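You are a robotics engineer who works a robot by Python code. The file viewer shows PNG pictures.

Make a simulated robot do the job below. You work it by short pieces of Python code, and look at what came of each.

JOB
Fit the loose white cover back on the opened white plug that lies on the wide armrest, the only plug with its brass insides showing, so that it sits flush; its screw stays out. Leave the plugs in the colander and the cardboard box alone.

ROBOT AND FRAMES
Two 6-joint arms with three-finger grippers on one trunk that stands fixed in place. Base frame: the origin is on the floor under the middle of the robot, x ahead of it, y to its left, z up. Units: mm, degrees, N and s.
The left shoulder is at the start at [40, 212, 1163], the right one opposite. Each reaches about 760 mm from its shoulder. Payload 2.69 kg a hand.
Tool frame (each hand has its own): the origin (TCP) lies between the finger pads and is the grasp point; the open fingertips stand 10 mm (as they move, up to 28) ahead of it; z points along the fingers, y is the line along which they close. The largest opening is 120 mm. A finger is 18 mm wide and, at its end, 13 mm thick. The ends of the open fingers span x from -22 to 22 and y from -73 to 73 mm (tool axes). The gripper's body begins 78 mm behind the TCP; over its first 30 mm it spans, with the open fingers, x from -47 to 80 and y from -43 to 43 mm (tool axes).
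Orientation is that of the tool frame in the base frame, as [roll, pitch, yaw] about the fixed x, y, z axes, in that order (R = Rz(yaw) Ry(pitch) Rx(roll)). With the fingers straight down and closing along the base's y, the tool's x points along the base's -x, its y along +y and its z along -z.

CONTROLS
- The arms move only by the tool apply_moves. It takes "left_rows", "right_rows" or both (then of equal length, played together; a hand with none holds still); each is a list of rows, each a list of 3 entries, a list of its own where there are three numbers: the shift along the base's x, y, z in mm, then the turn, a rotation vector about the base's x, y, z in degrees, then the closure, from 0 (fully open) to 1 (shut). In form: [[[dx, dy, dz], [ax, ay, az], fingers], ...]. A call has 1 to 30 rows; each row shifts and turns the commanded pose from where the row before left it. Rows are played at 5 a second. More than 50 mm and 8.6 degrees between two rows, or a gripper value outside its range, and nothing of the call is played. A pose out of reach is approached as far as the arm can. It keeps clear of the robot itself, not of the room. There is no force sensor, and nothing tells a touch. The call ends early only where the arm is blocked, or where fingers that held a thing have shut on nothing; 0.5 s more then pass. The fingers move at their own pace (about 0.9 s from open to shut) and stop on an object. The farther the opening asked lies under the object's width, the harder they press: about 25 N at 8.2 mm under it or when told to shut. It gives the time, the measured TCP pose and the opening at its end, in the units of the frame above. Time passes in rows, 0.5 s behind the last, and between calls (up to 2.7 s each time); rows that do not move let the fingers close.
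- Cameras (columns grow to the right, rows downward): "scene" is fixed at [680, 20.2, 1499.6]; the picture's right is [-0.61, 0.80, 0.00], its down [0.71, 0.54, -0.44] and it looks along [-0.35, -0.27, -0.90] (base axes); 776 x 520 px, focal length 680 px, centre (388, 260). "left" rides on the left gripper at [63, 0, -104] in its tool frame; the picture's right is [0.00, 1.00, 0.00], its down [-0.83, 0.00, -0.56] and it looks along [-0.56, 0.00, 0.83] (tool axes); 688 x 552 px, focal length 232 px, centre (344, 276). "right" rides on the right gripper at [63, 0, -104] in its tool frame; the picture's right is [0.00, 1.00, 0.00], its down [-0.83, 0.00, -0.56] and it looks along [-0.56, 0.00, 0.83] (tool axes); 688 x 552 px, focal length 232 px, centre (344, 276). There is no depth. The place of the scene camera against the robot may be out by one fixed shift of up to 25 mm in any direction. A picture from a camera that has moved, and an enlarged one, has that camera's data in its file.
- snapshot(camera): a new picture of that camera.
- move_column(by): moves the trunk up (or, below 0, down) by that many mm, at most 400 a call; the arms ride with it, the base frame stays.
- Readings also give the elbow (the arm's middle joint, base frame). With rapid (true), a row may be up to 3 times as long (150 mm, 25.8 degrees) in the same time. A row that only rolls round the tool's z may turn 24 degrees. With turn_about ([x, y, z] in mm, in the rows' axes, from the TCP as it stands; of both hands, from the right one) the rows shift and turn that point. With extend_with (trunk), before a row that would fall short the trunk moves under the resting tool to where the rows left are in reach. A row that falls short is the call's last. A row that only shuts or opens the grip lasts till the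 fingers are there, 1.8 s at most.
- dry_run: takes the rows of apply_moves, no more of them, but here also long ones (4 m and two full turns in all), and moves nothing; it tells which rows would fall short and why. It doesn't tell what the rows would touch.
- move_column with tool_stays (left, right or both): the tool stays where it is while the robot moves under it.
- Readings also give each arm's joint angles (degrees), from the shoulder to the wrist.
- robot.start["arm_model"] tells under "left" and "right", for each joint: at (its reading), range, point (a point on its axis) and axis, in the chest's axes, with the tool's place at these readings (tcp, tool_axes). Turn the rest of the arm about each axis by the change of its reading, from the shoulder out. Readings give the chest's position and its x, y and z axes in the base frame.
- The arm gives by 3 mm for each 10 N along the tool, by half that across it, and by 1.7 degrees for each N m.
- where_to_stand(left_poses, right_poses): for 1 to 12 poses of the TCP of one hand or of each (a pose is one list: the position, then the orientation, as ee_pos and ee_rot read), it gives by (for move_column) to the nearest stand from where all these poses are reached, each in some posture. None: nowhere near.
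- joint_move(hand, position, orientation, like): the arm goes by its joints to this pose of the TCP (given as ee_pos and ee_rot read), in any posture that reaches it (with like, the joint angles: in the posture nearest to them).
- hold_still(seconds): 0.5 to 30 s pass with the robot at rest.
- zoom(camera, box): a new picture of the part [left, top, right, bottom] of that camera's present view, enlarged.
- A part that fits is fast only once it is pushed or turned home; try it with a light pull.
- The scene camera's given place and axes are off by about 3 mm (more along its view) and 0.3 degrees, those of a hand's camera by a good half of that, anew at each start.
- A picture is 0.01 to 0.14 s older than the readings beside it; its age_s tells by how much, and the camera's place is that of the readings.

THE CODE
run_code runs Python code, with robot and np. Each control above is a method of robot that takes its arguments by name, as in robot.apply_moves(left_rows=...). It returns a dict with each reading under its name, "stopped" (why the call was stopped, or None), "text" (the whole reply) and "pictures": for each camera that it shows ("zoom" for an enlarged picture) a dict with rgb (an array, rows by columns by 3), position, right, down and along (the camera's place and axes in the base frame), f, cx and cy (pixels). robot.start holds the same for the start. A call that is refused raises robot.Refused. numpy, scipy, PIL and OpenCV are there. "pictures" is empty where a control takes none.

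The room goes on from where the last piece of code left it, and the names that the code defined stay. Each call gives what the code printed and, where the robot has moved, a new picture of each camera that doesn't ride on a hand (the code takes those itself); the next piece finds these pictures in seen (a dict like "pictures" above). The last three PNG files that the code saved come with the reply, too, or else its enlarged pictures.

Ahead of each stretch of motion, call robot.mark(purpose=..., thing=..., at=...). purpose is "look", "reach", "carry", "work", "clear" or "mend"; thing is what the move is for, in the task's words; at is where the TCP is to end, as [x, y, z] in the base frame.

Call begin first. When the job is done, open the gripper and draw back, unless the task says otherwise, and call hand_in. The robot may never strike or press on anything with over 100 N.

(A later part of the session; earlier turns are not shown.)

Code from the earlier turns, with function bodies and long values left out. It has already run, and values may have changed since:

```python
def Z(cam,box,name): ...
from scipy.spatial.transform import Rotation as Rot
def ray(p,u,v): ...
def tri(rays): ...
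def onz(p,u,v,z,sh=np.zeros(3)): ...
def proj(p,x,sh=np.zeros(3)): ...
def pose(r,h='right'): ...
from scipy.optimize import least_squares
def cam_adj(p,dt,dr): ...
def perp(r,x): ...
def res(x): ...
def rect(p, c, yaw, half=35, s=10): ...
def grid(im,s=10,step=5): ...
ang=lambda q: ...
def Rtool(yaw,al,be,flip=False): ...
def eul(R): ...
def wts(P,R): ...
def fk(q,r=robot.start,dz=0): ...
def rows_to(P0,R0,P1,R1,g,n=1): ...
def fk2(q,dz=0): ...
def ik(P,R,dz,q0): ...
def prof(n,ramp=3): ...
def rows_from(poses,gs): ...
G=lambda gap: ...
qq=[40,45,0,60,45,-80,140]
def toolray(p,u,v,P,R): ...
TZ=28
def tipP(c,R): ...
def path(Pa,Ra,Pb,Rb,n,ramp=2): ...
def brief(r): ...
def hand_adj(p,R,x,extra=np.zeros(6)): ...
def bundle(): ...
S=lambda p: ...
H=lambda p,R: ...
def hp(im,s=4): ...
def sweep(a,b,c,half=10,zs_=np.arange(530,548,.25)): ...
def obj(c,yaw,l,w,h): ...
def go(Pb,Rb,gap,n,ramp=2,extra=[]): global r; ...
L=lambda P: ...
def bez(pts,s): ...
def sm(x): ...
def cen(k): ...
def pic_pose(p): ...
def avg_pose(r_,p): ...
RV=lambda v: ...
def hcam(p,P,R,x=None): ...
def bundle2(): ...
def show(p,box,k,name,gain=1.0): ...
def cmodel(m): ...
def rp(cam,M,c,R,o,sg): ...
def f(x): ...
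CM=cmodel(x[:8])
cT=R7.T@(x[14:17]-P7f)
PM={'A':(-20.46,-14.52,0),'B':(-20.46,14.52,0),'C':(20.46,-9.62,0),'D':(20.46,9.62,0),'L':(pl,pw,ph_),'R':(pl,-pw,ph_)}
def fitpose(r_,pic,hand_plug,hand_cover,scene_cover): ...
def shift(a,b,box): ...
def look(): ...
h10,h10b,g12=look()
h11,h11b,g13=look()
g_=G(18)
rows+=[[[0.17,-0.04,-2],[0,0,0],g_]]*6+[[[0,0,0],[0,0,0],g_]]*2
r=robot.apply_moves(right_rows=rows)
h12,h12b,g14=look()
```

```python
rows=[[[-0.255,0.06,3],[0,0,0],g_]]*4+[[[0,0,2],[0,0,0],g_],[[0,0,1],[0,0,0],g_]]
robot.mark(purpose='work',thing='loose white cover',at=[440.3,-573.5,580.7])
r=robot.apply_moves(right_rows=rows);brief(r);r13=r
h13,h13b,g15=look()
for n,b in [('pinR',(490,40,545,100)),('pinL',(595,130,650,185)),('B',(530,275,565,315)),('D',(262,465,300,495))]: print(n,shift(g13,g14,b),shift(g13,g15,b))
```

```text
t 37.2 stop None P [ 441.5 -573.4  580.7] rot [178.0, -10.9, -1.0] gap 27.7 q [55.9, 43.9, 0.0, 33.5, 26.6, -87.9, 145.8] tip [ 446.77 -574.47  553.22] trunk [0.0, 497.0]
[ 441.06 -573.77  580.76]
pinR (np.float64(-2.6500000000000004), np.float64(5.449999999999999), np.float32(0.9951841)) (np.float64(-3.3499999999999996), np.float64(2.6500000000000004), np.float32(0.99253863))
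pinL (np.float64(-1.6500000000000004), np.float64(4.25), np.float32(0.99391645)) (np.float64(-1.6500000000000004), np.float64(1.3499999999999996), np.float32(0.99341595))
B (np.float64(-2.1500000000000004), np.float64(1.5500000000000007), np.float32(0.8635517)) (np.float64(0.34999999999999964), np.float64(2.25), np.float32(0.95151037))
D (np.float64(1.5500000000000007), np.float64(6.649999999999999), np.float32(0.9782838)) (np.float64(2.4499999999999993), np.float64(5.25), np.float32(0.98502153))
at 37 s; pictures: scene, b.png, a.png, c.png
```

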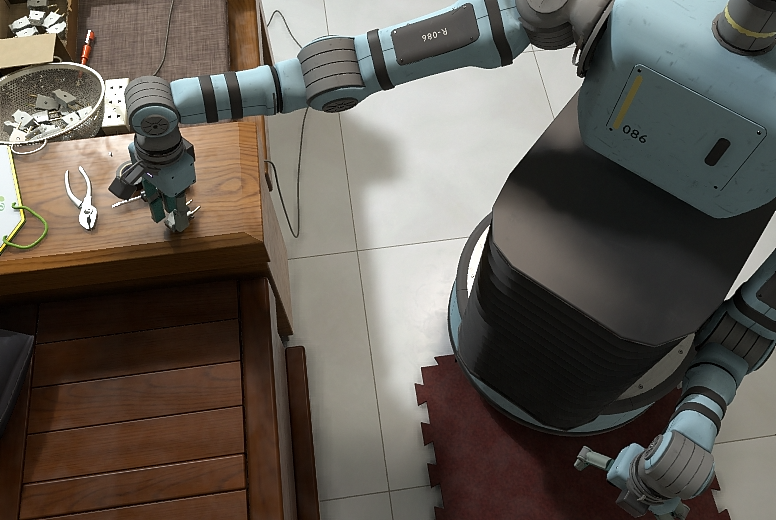

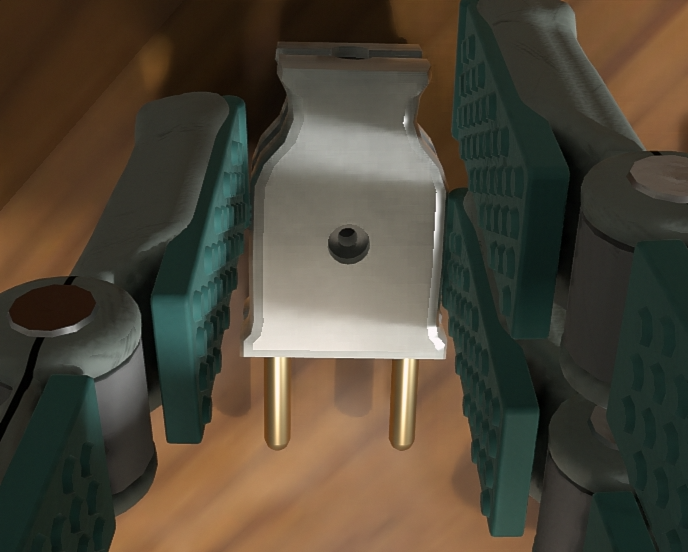

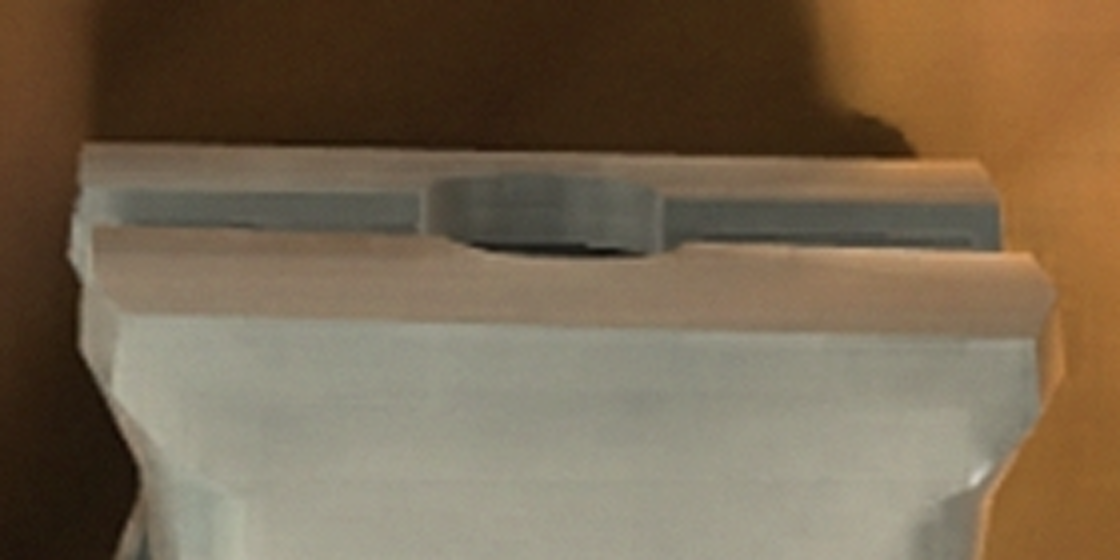

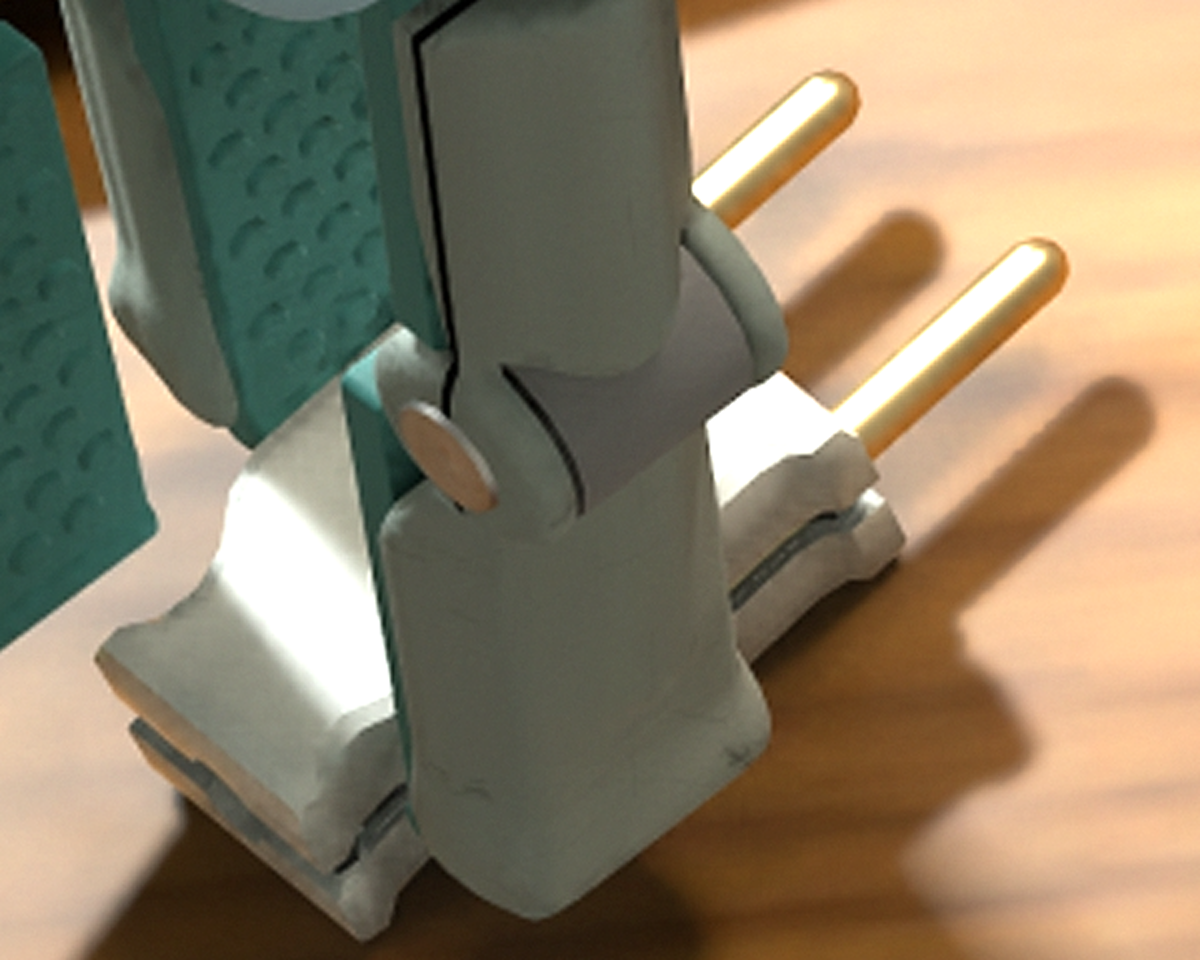

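```python
show(g15,(130,320,330,500),5,'a.png',1.8)
show(g15,(440,180,580,340),5,'b.png',1.6)
show(h13,(230,290,460,470),4,'c.png',1.1)
```

```text
at 37 s; pictures: a.png, b.png, c.png
```

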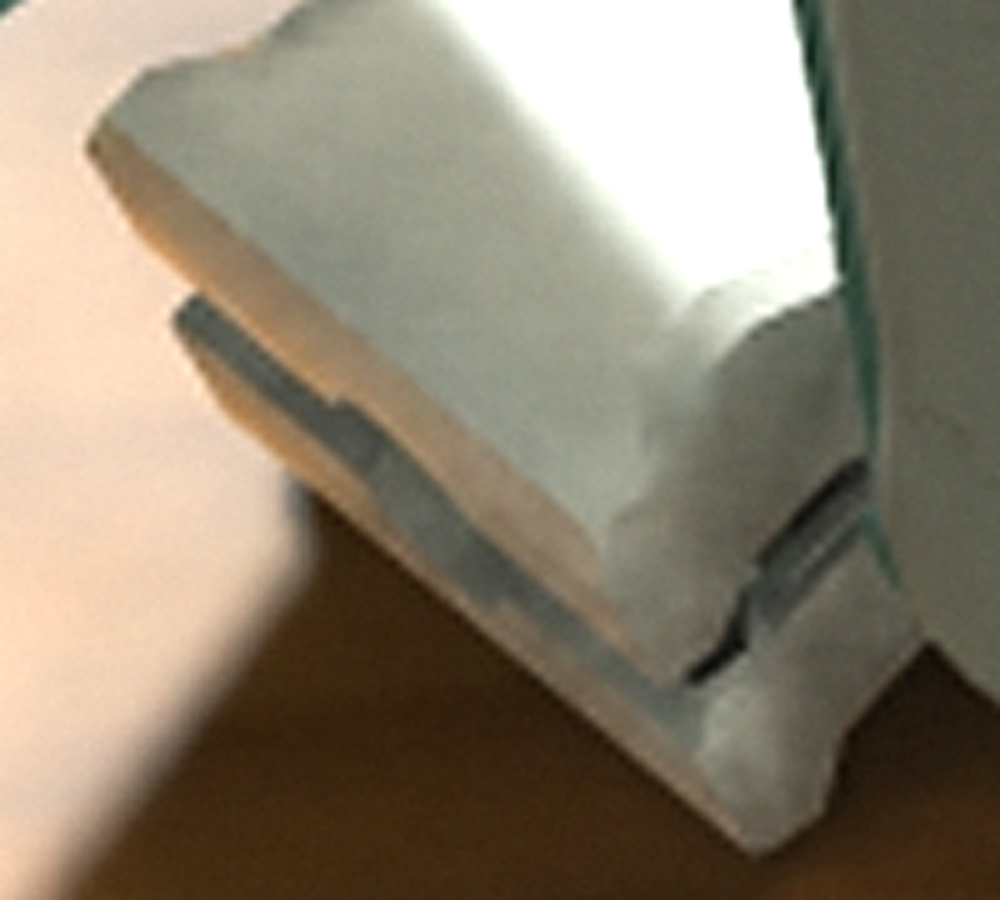

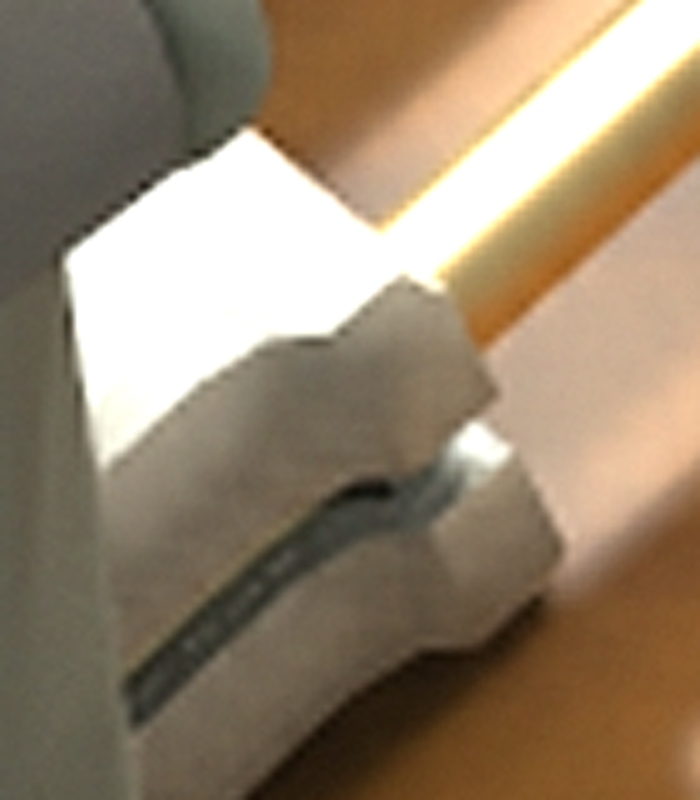

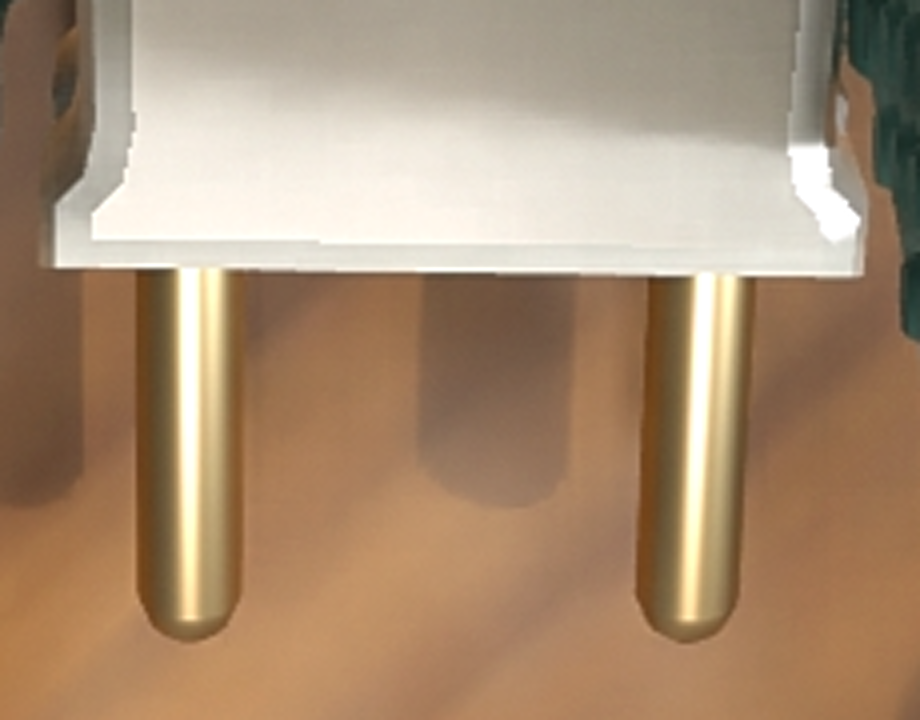

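```python
Pn,Rn=avg_pose(pose(r),h13)
ta=[float(v) for v in Rn@cT]
dz=[3,6,5,1.5,-1.5,-4.5,-5,-3.5,-2,-1.1]
rows=[[[0.11*(i<4),0.05*(i<4),d],[0,0.15*(i<4),0.19*(i<4)],g_] for i,d in enumerate(dz)]
print(sum(dz),ta)
robot.mark(purpose='work',thing='loose white cover',at=[441.2,-573.4,578.5])
r=robot.apply_moves(right_rows=rows,turn_about=ta);brief(r);r14=r
h14,h14b,g16=look()
for n,b in [('pinR',(490,40,545,100)),('pinL',(595,130,650,185)),('B',(530,275,565,315)),('D',(262,470,300,500))]: print(n,shift(g15,g16,b))
```

```text
-2.1 [-2.0297796184268306, -0.9949663271326734, -31.323164554712037]
t 39.4 stop None P [ 440.4 -573.4  579.2] rot [178.0, -10.3, -0.5] gap 27.7 q [57.2, 43.5, 0.0, 31.3, 25.5, -87.3, 144.5] tip [ 445.39 -574.42  551.67] trunk [0.0, 497.0]
[ 440.32 -573.36  578.21]
pinR (np.float64(0.6500000000000004), np.float64(-3.3499999999999996), np.float32(0.99120706))
pinL (np.float64(3.75), np.float64(-6.45), np.float32(0.990438))
B (np.float64(7.550000000000001), np.float64(-4.75), np.float32(0.9845035))
D (np.float64(12.350000000000001), np.float64(0.6500000000000004), np.float32(0.951181))
at 39 s; pictures: scene, b.png, a.png, c.png
```

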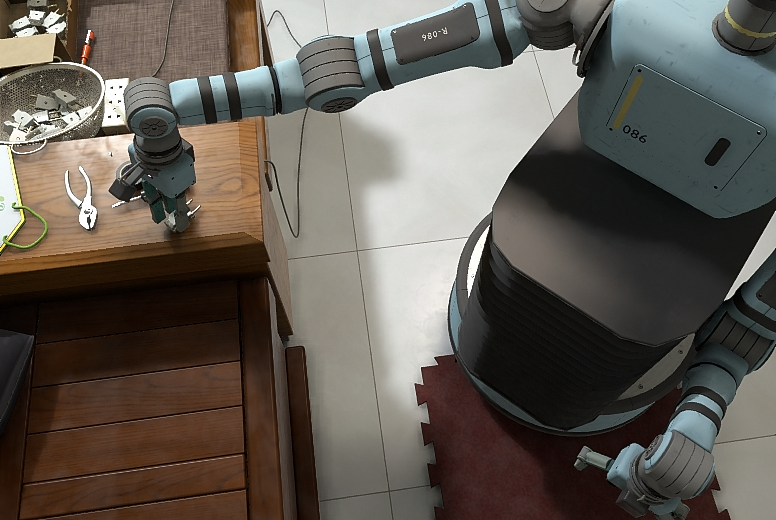

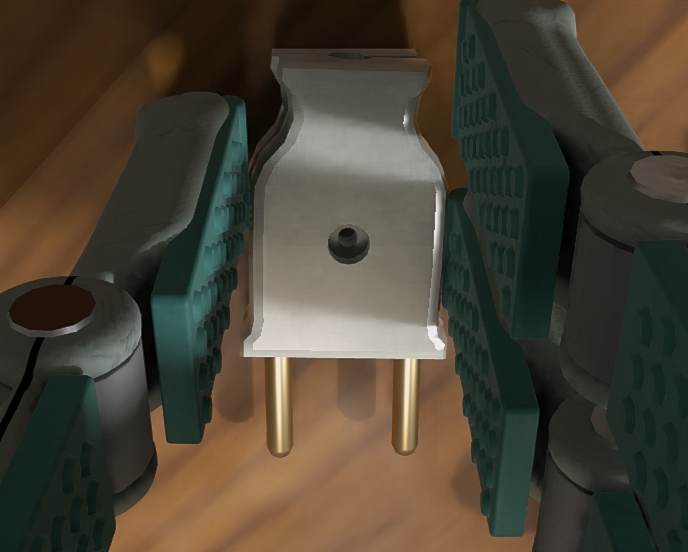

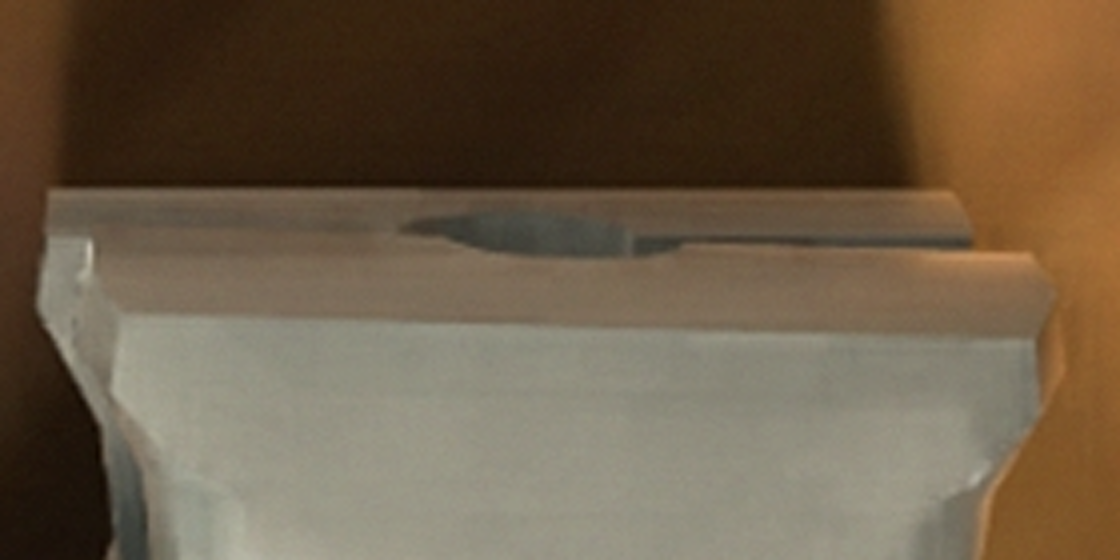

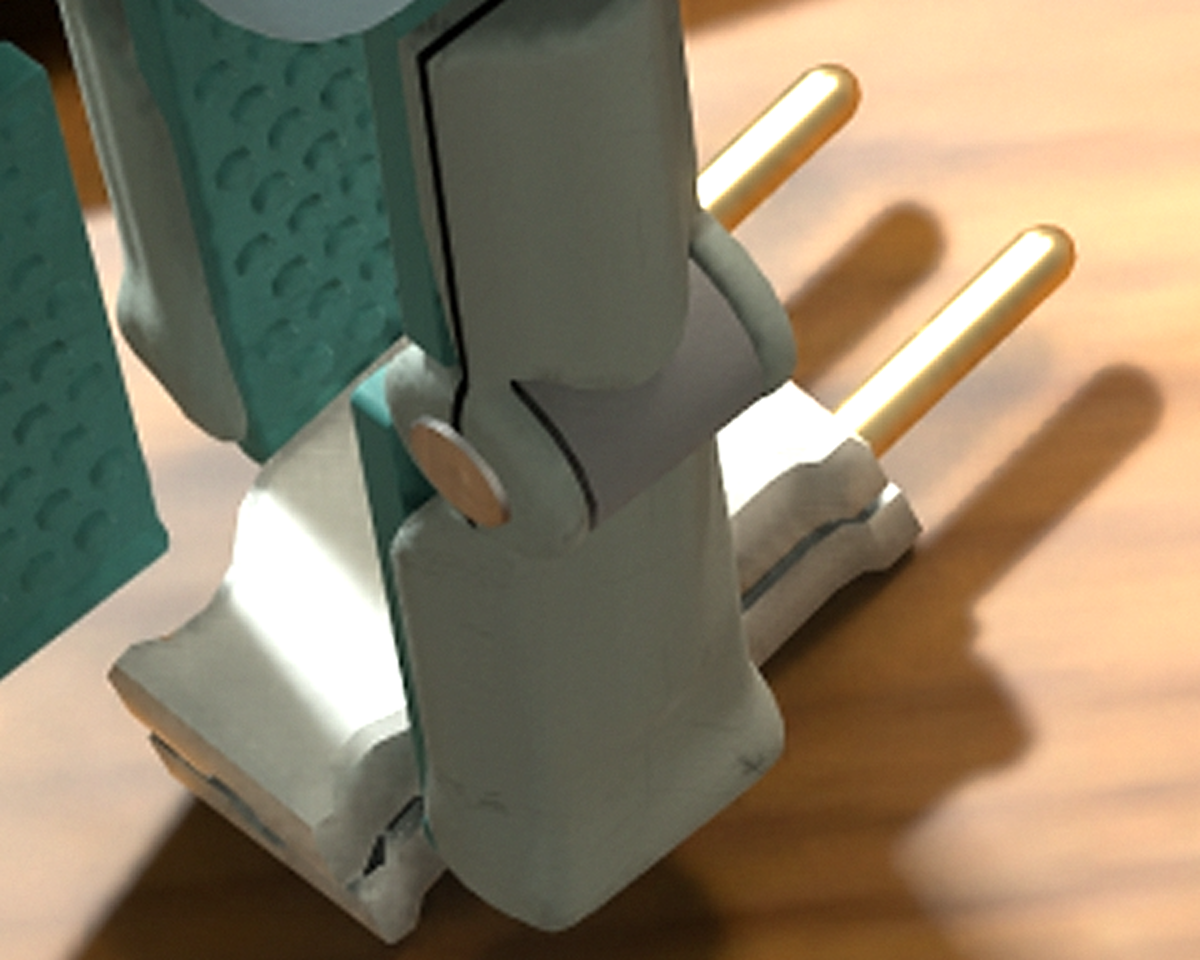

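```python
rows=[[[0,0.22,0],[0,0,0.8],g_],[[0,0.2,-0.3],[0,-0.15,0.8],g_],[[0,0,-1.2],[0,0,0],g_]]
robot.mark(purpose='work',thing='loose white cover',at=[440.3,-573.0,577.4])
r=robot.apply_moves(right_rows=rows,turn_about=ta);brief(r);r15=r
h15,h15b,g17=look()
for n,b in [('pinR',(490,40,545,100)),('pinL',(595,125,650,180)),('B',(538,272,570,312)),('D',(274,470,312,500))]: print(n,shift(g16,g17,b))
```

```text
t 40.2 stop None P [ 441.2 -572.3  578.3] rot [178.0, -10.6, 1.4] gap 27.7 q [56.3, 43.7, 0.0, 32.4, 26.5, -87.5, 143.1] tip [ 446.37 -573.15  550.79] trunk [0.0, 497.0]
[ 440.79 -571.74  577.99]
pinR (np.float64(0.5500000000000007), np.float64(0.75), np.float32(0.99590164))
pinL (np.float64(0.4499999999999993), np.float64(0.75), np.float32(0.9973947))
B (np.float64(0.25), np.float64(0.8499999999999996), np.float32(0.9879787))
D (np.float64(0.25), np.float64(0.8499999999999996), np.float32(0.99053574))
at 40 s; pictures: scene, b.png, a.png, c.png
```

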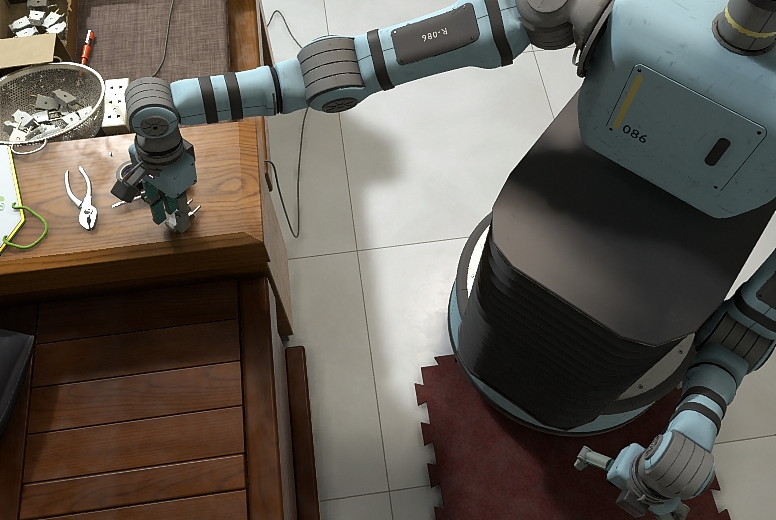

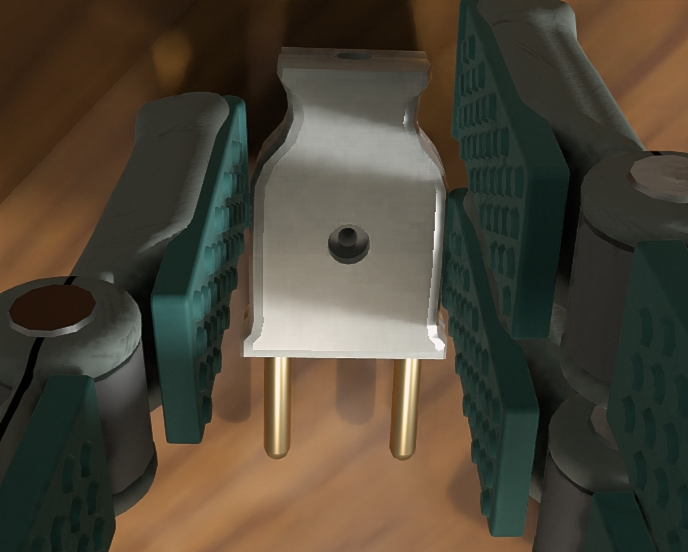

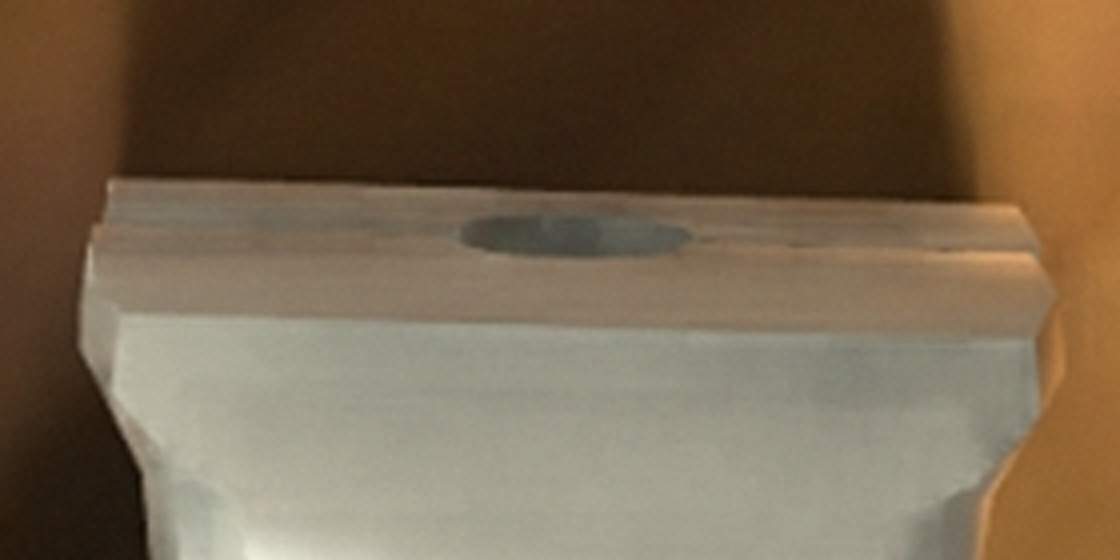

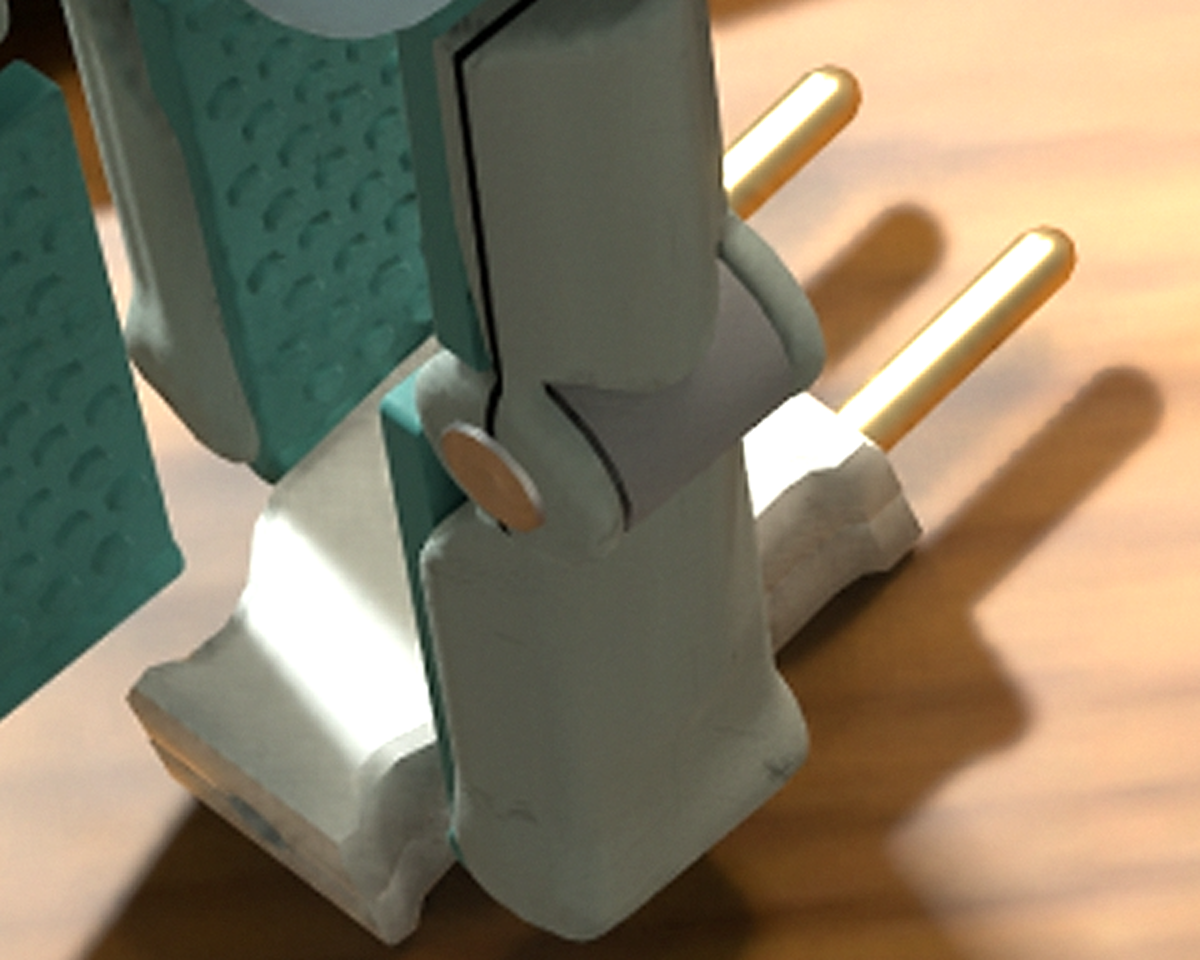

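```python
rows=[[[0,0,0],[0,0,0],G(g)] for g in (24,29)]+[[[0,0,0.5],[0,0,0],G(34)]]+[[[0,0,d],[0,0,0],G(34)] for d in (1.5,4,4,2)]
robot.mark(purpose='clear',thing='loose white cover',at=[440.9,-572.0,589.5])
r=robot.apply_moves(right_rows=rows);brief(r);r16=r
h16,h16b,g18=look()
for n,b in [('pinR',(490,40,545,100)),('pinL',(595,125,650,180)),('B',(538,272,570,312)),('D',(274,470,312,500)),('cC',(150,350,185,385)),('cB',(515,228,555,262))]: print(n,shift(g17,g18,b))
```

```text
t 42.3 stop None P [ 440.9 -571.8  589.2] rot [177.8, -10.3, 1.0] gap 33.7 q [57.4, 43.9, 0.0, 33.2, 25.7, -89.5, 143.5] tip [ 445.92 -572.79  561.67] trunk [0.0, 497.0]
[ 440.14 -571.95  589.21]
pinR (np.float64(2.5500000000000007), np.float64(-2.25), np.float32(0.9972126))
pinL (np.float64(2.3499999999999996), np.float64(-1.6500000000000004), np.float32(0.9932328))
B (np.float64(2.1500000000000004), np.float64(-1.6500000000000004), np.float32(0.99509877))
D (np.float64(1.75), np.float64(-2.3499999999999996), np.float32(0.97969514))
cC (np.float64(1.3499999999999996), np.float64(-1.5500000000000007), np.float32(0.8835084))
cB (np.float64(1.75), np.float64(-1.6500000000000004), np.float32(0.9965563))
at 42 s; pictures: scene, b.png, a.png, c.png
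```

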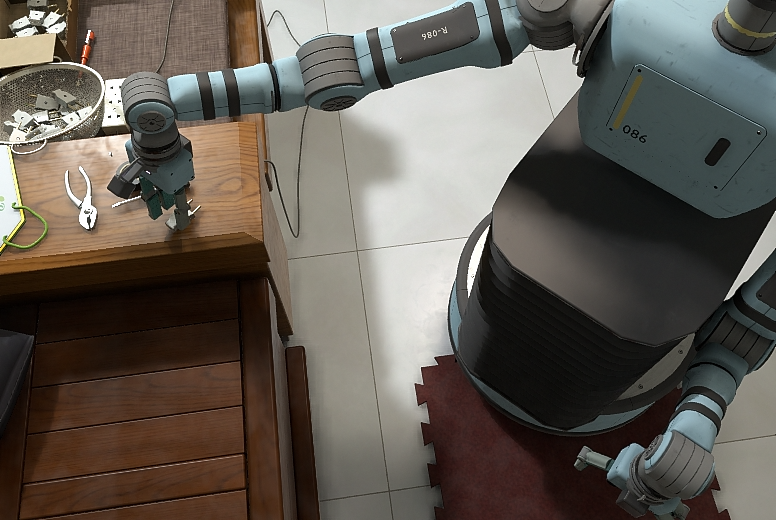

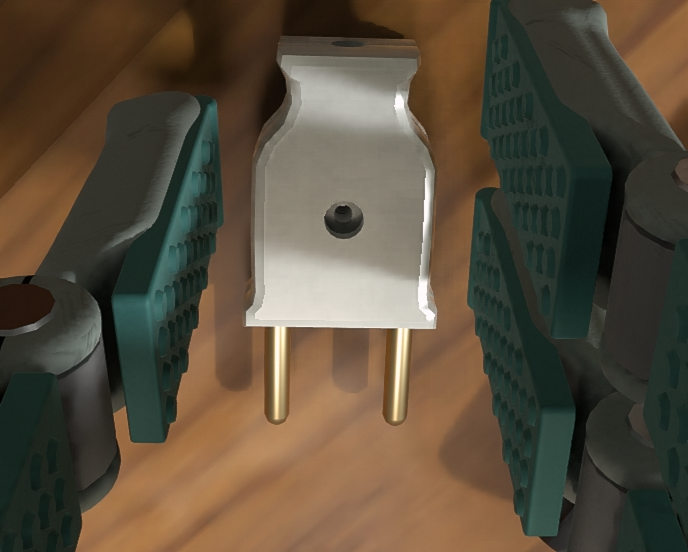

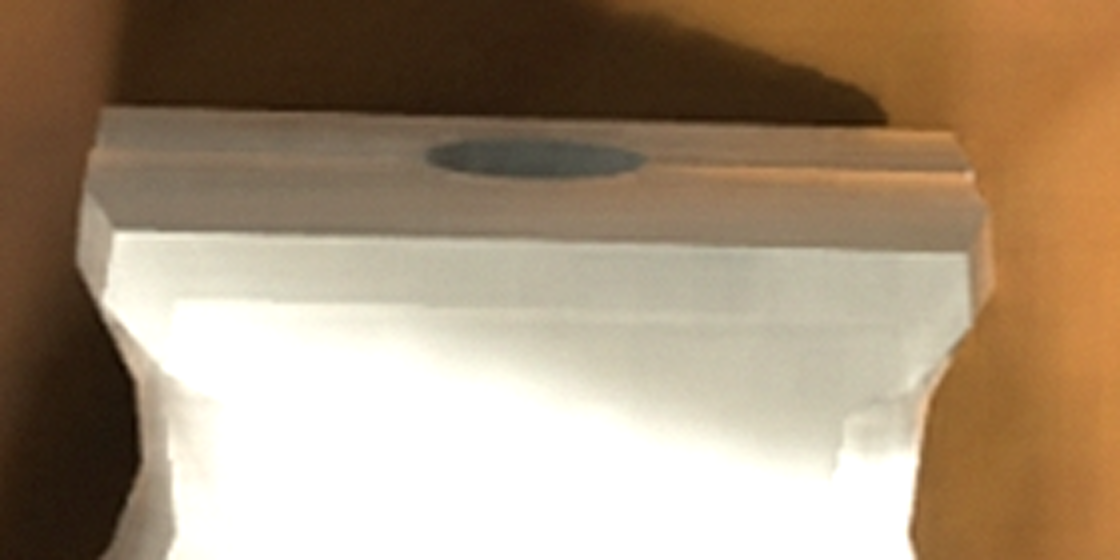

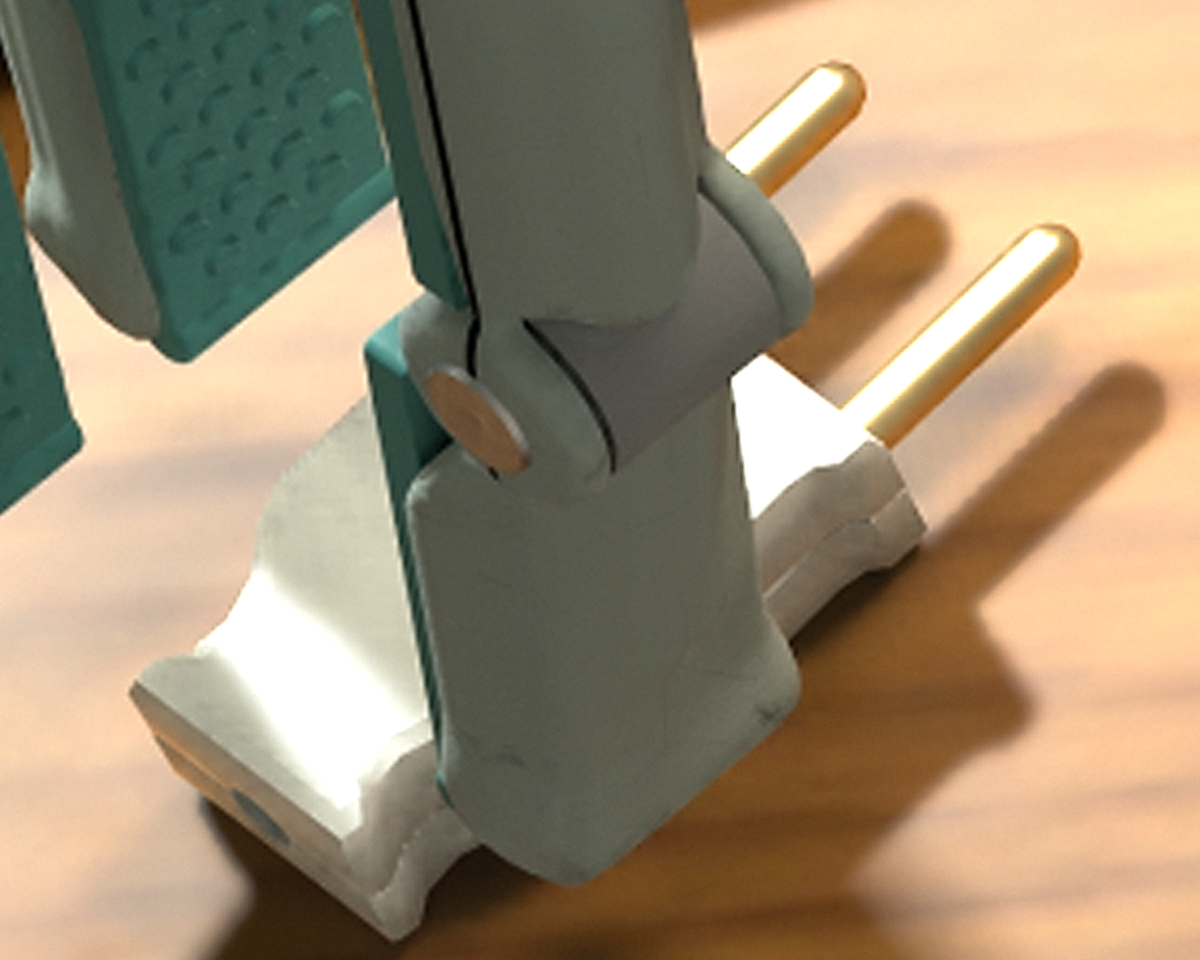

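```python
def plug_from_scene(g,oL,oR,oC,oB):
    def f(x):
        c=np.r_[x[:2],546.22];R=RV([0,0,x[2]])
        return np.r_[rp(S(g),PM,c,R,{'L':oL,'R':oR},2),rp(S(g),CM,c,R,{'C':oC,'B':oB},2)]
    s=least_squares(f,[438,-574,0]);print(s.x,s.fun);return s.x
pq=plug_from_scene(g18,(625.5,146),(518.5,65),(164,365),(544,244))
Pn,Rn=avg_pose(pose(r),h16)
Rp_=Rtool(pq[2],12,0.5,True);edge=np.array([-22,23.4,28.])
Pc=obj(pq,pq[2],-2.5,0,13.8+0.7)-Rp_@edge
print(Pn,Pc,ik(Pc,Rp_,-289,qq),ik(Pc-[0,0,8],Rp_,-289,qq))
rv=Rot.from_matrix(Rp_@Rn.T).as_rotvec()
poses=[(Pn,Rn)]
for s_ in prof(7,1)[1:]:
    poses.append((bez([Pn,Pn+[2,3,7],Pc+[0,0,9],Pc+[0,0,5],Pc],s_),Rot.from_rotvec(rv*sm(s_/.8)).as_matrix()@Rn));print(poses[-1][0]+poses[-1][1]@edge)
rows=rows_from(poses,[G(34)]*20)+[[[0.19,0,-2],[0,0,0],G(34)]]*4+[[[0,0,0],[0,0,0],G(34)]]
d=robot.dry_run(right_rows=rows)['text'];print(d)
if d.startswith('every'):
    robot.mark(purpose='work',thing='loose white cover',at=L(Pc))
    r=robot.apply_moves(right_rows=rows);brief(r);r17=r
    h17=robot.zoom(camera='right',box=[300,215,440,345])['pictures']['zoom'];show(h17,(0,0,688,552),1,'b.png')
    g19=robot.zoom(camera='scene',box=[154,195,210,235])['pictures']['zoom'];show(g19,(100,20,700,500),2,'c.png',1.6)
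    for n,b in [('pinR',(490,40,545,100)),('pinL',(595,125,650,180)),('B',(538,272,570,312)),('D',(274,470,312,500)),('cC',(150,350,185,385)),('cB',(515,228,555,262))]: print(n,shift(g18,g19,b))
```

```text
[ 437.84 -573.18   -0.7 ] [ 0.39  1.62 -0.46  1.69  3.4  -1.22 -3.36 -1.93]
[ 440.52 -571.88  589.21] [ 451.33 -549.66  585.56] (array([ 52.98,  42.76,   0.  ,  40.78,  29.53, -91.41, 149.64]), 0.0) (array([ 52.57,  42.48,   0.  ,  39.66,  29.55, -89.99, 149.28]), 0.0)
[ 425.12 -595.04  560.59]
[ 427.94 -589.29  562.49]
[ 431.01 -582.69  562.33]
[ 433.46 -577.3   560.76]
[ 434.88 -574.15  558.33]
[ 435.32 -573.19  555.42]
[ 435.34 -573.14  553.8 ]
every row is in reach
t 44.8 stop None P [ 452.4 -550.1  584.7] rot [179.1, -11.8, -0.5] gap 34.1 q [54.5, 42.3, 0.0, 37.7, 28.1, -90.0, 148.4] tip [ 458.12 -550.59  557.3 ] trunk [0.0, 497.0]
pinR (np.float64(1.6500000000000004), np.float64(5.449999999999999), np.float32(0.96119195))
pinL (np.float64(1.4499999999999993), np.float64(6.449999999999999), np.float32(0.9960412))
B (np.float64(-1.8499999999999996), np.float64(0.34999999999999964), np.float32(0.7667178))
D (np.float64(0.25), np.float64(5.449999999999999), np.float32(0.98225313))
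cC (np.float64(-8.55), np.float64(-12.35), np.float32(0.18937957))
cB (np.float64(6.350000000000001), np.float64(5.949999999999999), np.float32(0.85869837))
at 45 s; pictures: scene, b.png, c.png
```

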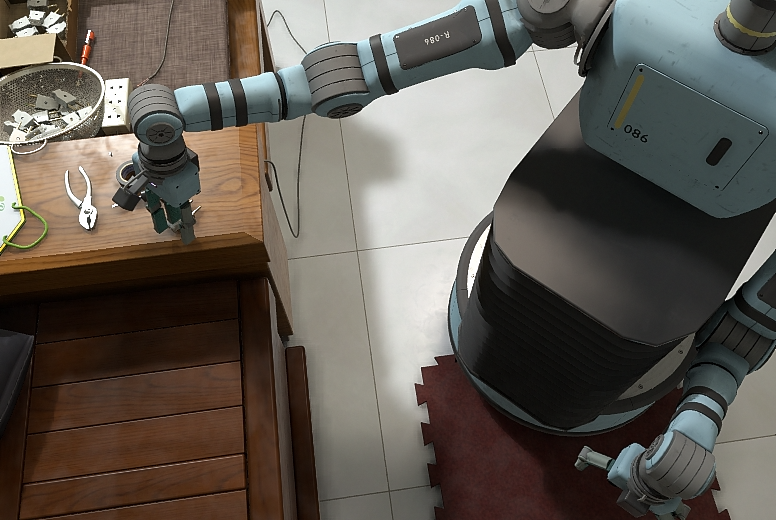

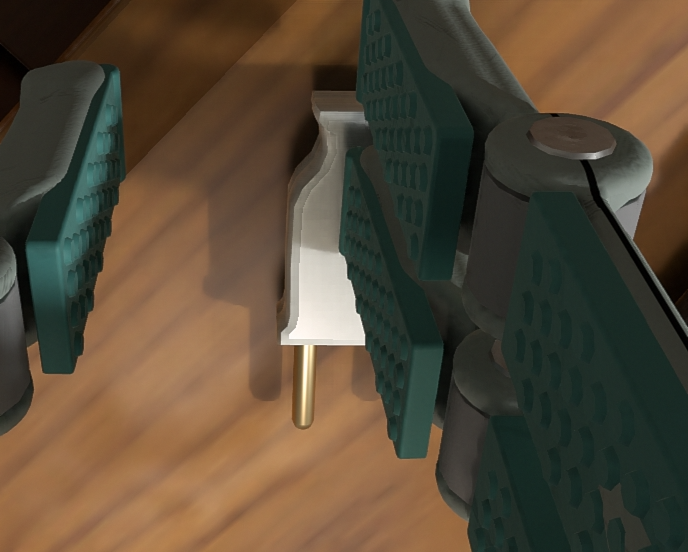

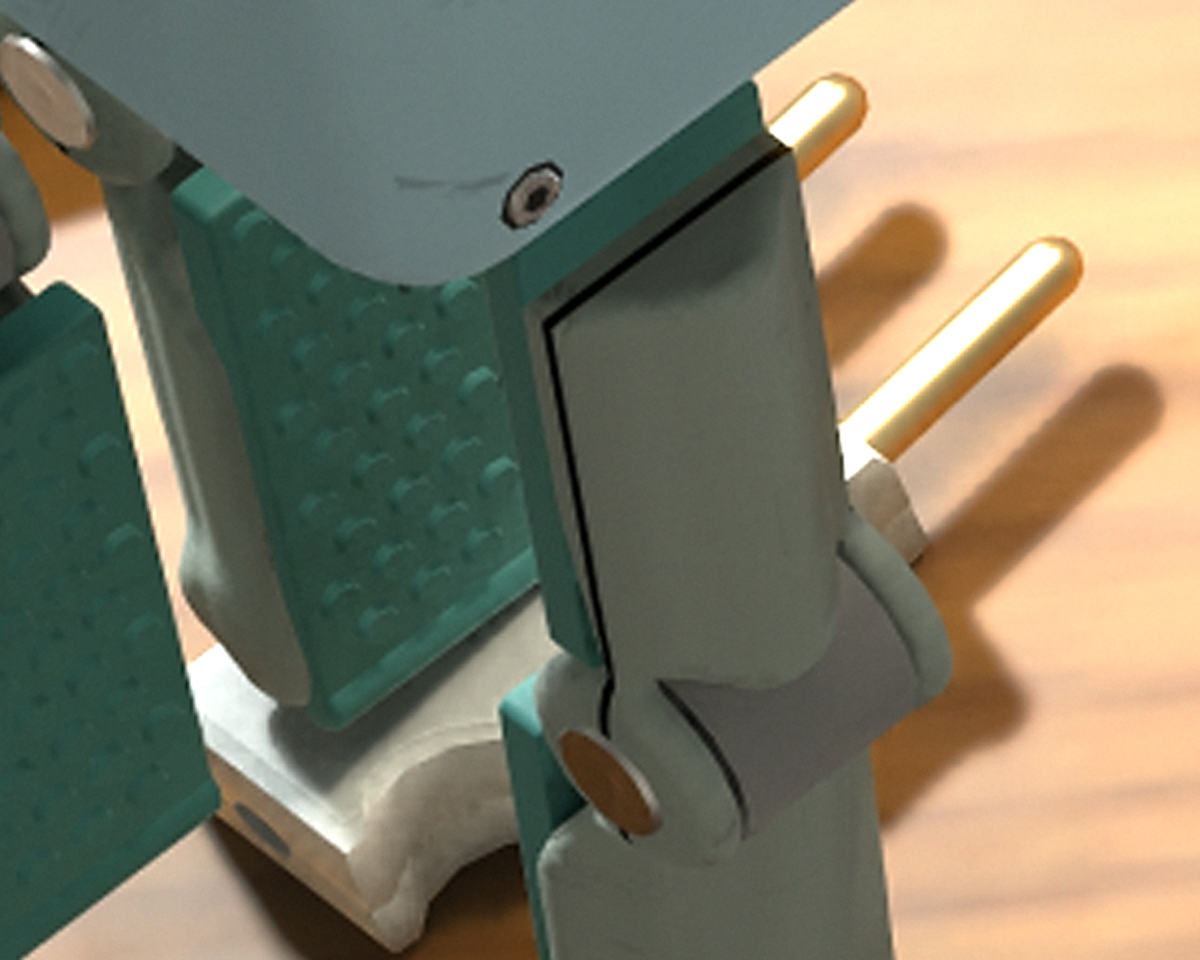

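```python
u=np.array([492.2-437.8,-614+573.2]);u/=np.linalg.norm(u)
for al,be in [(18,2),(20,2),(22,2),(20,3)]:
    for dist in (0,25,30,35,40):
        R=Rtool(pq[2]+1,al,be,True);c=pq[:2]+u*dist
        print(al,be,dist,ik(tipP(obj(c,pq[2],6.5,0,12.5),R),R,-289,qq),ik(tipP(obj(c,pq[2],6.5,0,8.5),R),R,-289,qq)[0][3])
```

```text
18 2 0 (array([ 41.5 ,  49.07,   0.  ,  50.54,  41.7 , -86.15, 150.49]), 0.0) 50.058126652101215
18 2 25 (array([ 57.02,  45.3 ,   0.  ,  28.21,  31.82, -79.35, 139.95]), 0.0) 27.090035004246626
18 2 30 (array([ 64.61,  44.32,   0.  ,  16.45,  27.45, -74.38, 135.73]), 0.0) 12.016599863549876
18 2 35 (array([ 67.45,  44.02,   0.  ,  12.02,  25.8 , -71.93, 134.43]), 3.7) 12.016722681999354
18 2 40 (array([ 67.51,  43.94,   0.  ,  12.02,  25.7 , -71.51, 134.52]), 7.8) 12.016656509764777
20 2 0 (array([ 38.17,  50.49,   0.  ,  53.72,  45.23, -84.35, 151.94]), 0.0) 53.25146894139729
20 2 25 (array([ 51.88,  46.66,   0.  ,  34.75,  36.53, -79.82, 142.06]), 0.0) 33.92912477408112
20 2 30 (array([ 56.06,  45.87,   0.  ,  28.57,  34.07, -77.66, 139.37]), 0.0) 27.44522623405215
20 2 35 (array([ 63.18,  44.89,   0.  ,  17.69,  30.07, -73.26, 135.19]), 0.0) 12.0164301307763
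20 2 40 (array([ 66.84,  44.51,   0.  ,  12.02,  28.03, -70.36, 133.37]), 3.5) 12.016566849232113
22 2 0 (array([ 34.9 ,  51.92,   0.  ,  56.55,  48.61, -82.18, 153.28]), 0.0) 56.0886434938139
22 2 25 (array([ 47.66,  47.97,   0.  ,  39.6 ,  40.68, -79.25, 143.76]), 0.0) 38.89721870557634
22 2 30 (array([ 51.04,  47.2 ,   0.  ,  34.78,  38.68, -77.87, 141.41]), 0.0) 33.936457320004635
22 2 35 (array([ 55.24,  46.38,   0.  ,  28.64,  36.28, -75.84, 138.62]), 0.0) 27.476673136332913
22 2 40 (array([ 62.32,  45.4 ,   0.  ,  17.93,  32.43, -71.7 , 134.28]), 0.0) 12.016066135452776
20 3 0 (array([ 37.2 ,  50.49,   0.  ,  55.41,  44.71, -84.25, 152.88]), 0.0) 54.95965543473057
20 3 25 (array([ 50.09,  46.72,   0.  ,  37.66,  36.58, -80.17, 143.46]), 0.0) 36.93544273466799
20 3 30 (array([ 53.69,  45.96,   0.  ,  32.38,  34.45, -78.4 , 141.09]), 0.0) 31.465272497563795
20 3 35 (array([ 58.49,  45.14,   0.  ,  25.14,  31.71, -75.66, 138.12]), 0.0) 23.686790666327113
20 3 40 (array([ 66.91,  44.21,   0.  ,  12.02,  27.15, -69.83, 133.54]), 1.2) 12.016712976969883
at 45 s; pictures: none, as the robot has not moved
```

```python
Pcmd=Pc+np.array([.76,0,-8])
R2=Rtool(pq[2]+2,20,2,True);cs=np.r_[pq[:2],546.22]
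T2=obj(pq,pq[2]+2,6.5,0,12.6);T2=T2+R2[:,1]*((cs-T2)@R2[:,1]+0.07);P2=tipP(T2,R2);print(P2,R2.T@(cs-P2))
rv=Rot.from_matrix(R2@Rp_.T).as_rotvec()
poses=[(Pcmd,Rp_),(Pc+[.45,0,-5],Rp_),(Pc+[0,0,-.5],Rp_)]
Ta=Pc+TZ*Rp_[:,2]
for s_ in prof(9,1)[1:]:
    R=Rot.from_rotvec(rv*sm((s_-.05)/.8)).as_matrix()@Rp_
    T=bez([Ta,Ta+[0,0,10],(Ta+T2)/2+[0,0,17],T2+[0,0,20],T2+[0,0,10],T2],s_)
    poses.append((tipP(T,R),R));print(poses[-1][0]+R@np.array([-22,17,29.2])-cs,poses[-1][0]+R@np.array([-9,-17,29.2])-cs)
rows=rows_from(poses,[G(34)]*3+[G(38)]*20)
d=robot.dry_run(right_rows=rows)['text'];print(d)
if d.startswith('every'):
    robot.mark(purpose='reach',thing='loose white cover',at=L(P2))
    r=robot.apply_moves(right_rows=rows);brief(r);r18=r;print(eul(R2))
    h18,h18b,g20=look()
    for n,b in [('pinR',(490,40,545,100)),('pinL',(595,125,650,180)),('B',(538,272,570,312)),('D',(274,470,312,500)),('cC',(150,350,185,385)),('cB',(515,228,555,262))]: print(n,shift(g18,g20,b))
```

```text
[ 434.74 -572.2   578.19] [-8.05 -0.07 31.11]
[-2.41  6.    9.24] [10.73 39.86 11.65]
[-3.89  3.06 13.46] [ 9.11 36.97 15.95]
[-6.14 -1.59 15.68] [ 6.58 32.41 18.33]
[-8.55 -6.75 15.98] [ 3.79 27.37 18.83]
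[-10.66 -11.42  14.43] [ 1.29 22.83 17.47]
[-12.18 -14.89  11.17] [-0.55 19.45 14.34]
[-13.04 -16.85   6.45] [-1.58 17.55  9.71]
[-13.36 -17.44   0.72] [-1.92 16.96  3.98]
[-13.37 -17.47  -2.38] [-1.93 16.93  0.88]
every row is in reach
t 48.0 stop None P [ 435. -572.  578.] rot [178.2, -19.7, 2.0] gap 37.5 q [39.3, 50.3, 0.0, 52.1, 45.2, -84.7, 149.9] tip [ 444.46 -572.55  551.65] trunk [0.0, 497.0]
[177.87175893290956, -19.9872968445099, 2.025060652435957]
[ 435.6  -572.11  578.81]
pinR (np.float64(12.350000000000001), np.float64(12.350000000000001), np.float32(0.0067846766))
pinL (np.float64(2.4499999999999993), np.float64(2.4499999999999993), np.float32(0.9324763))
B (np.float64(-0.34999999999999964), np.float64(5.149999999999999), np.float32(0.9591574))
D (np.float64(-2.3499999999999996), np.float64(3.75), np.float32(0.9590675))
cC (np.float64(-0.4499999999999993), np.float64(2.3499999999999996), np.float32(0.7621228))
cB (np.float64(-7.35), np.float64(10.850000000000001), np.float32(-0.070520826))
at 48 s; pictures: scene, b.png, a.png, c.png
```

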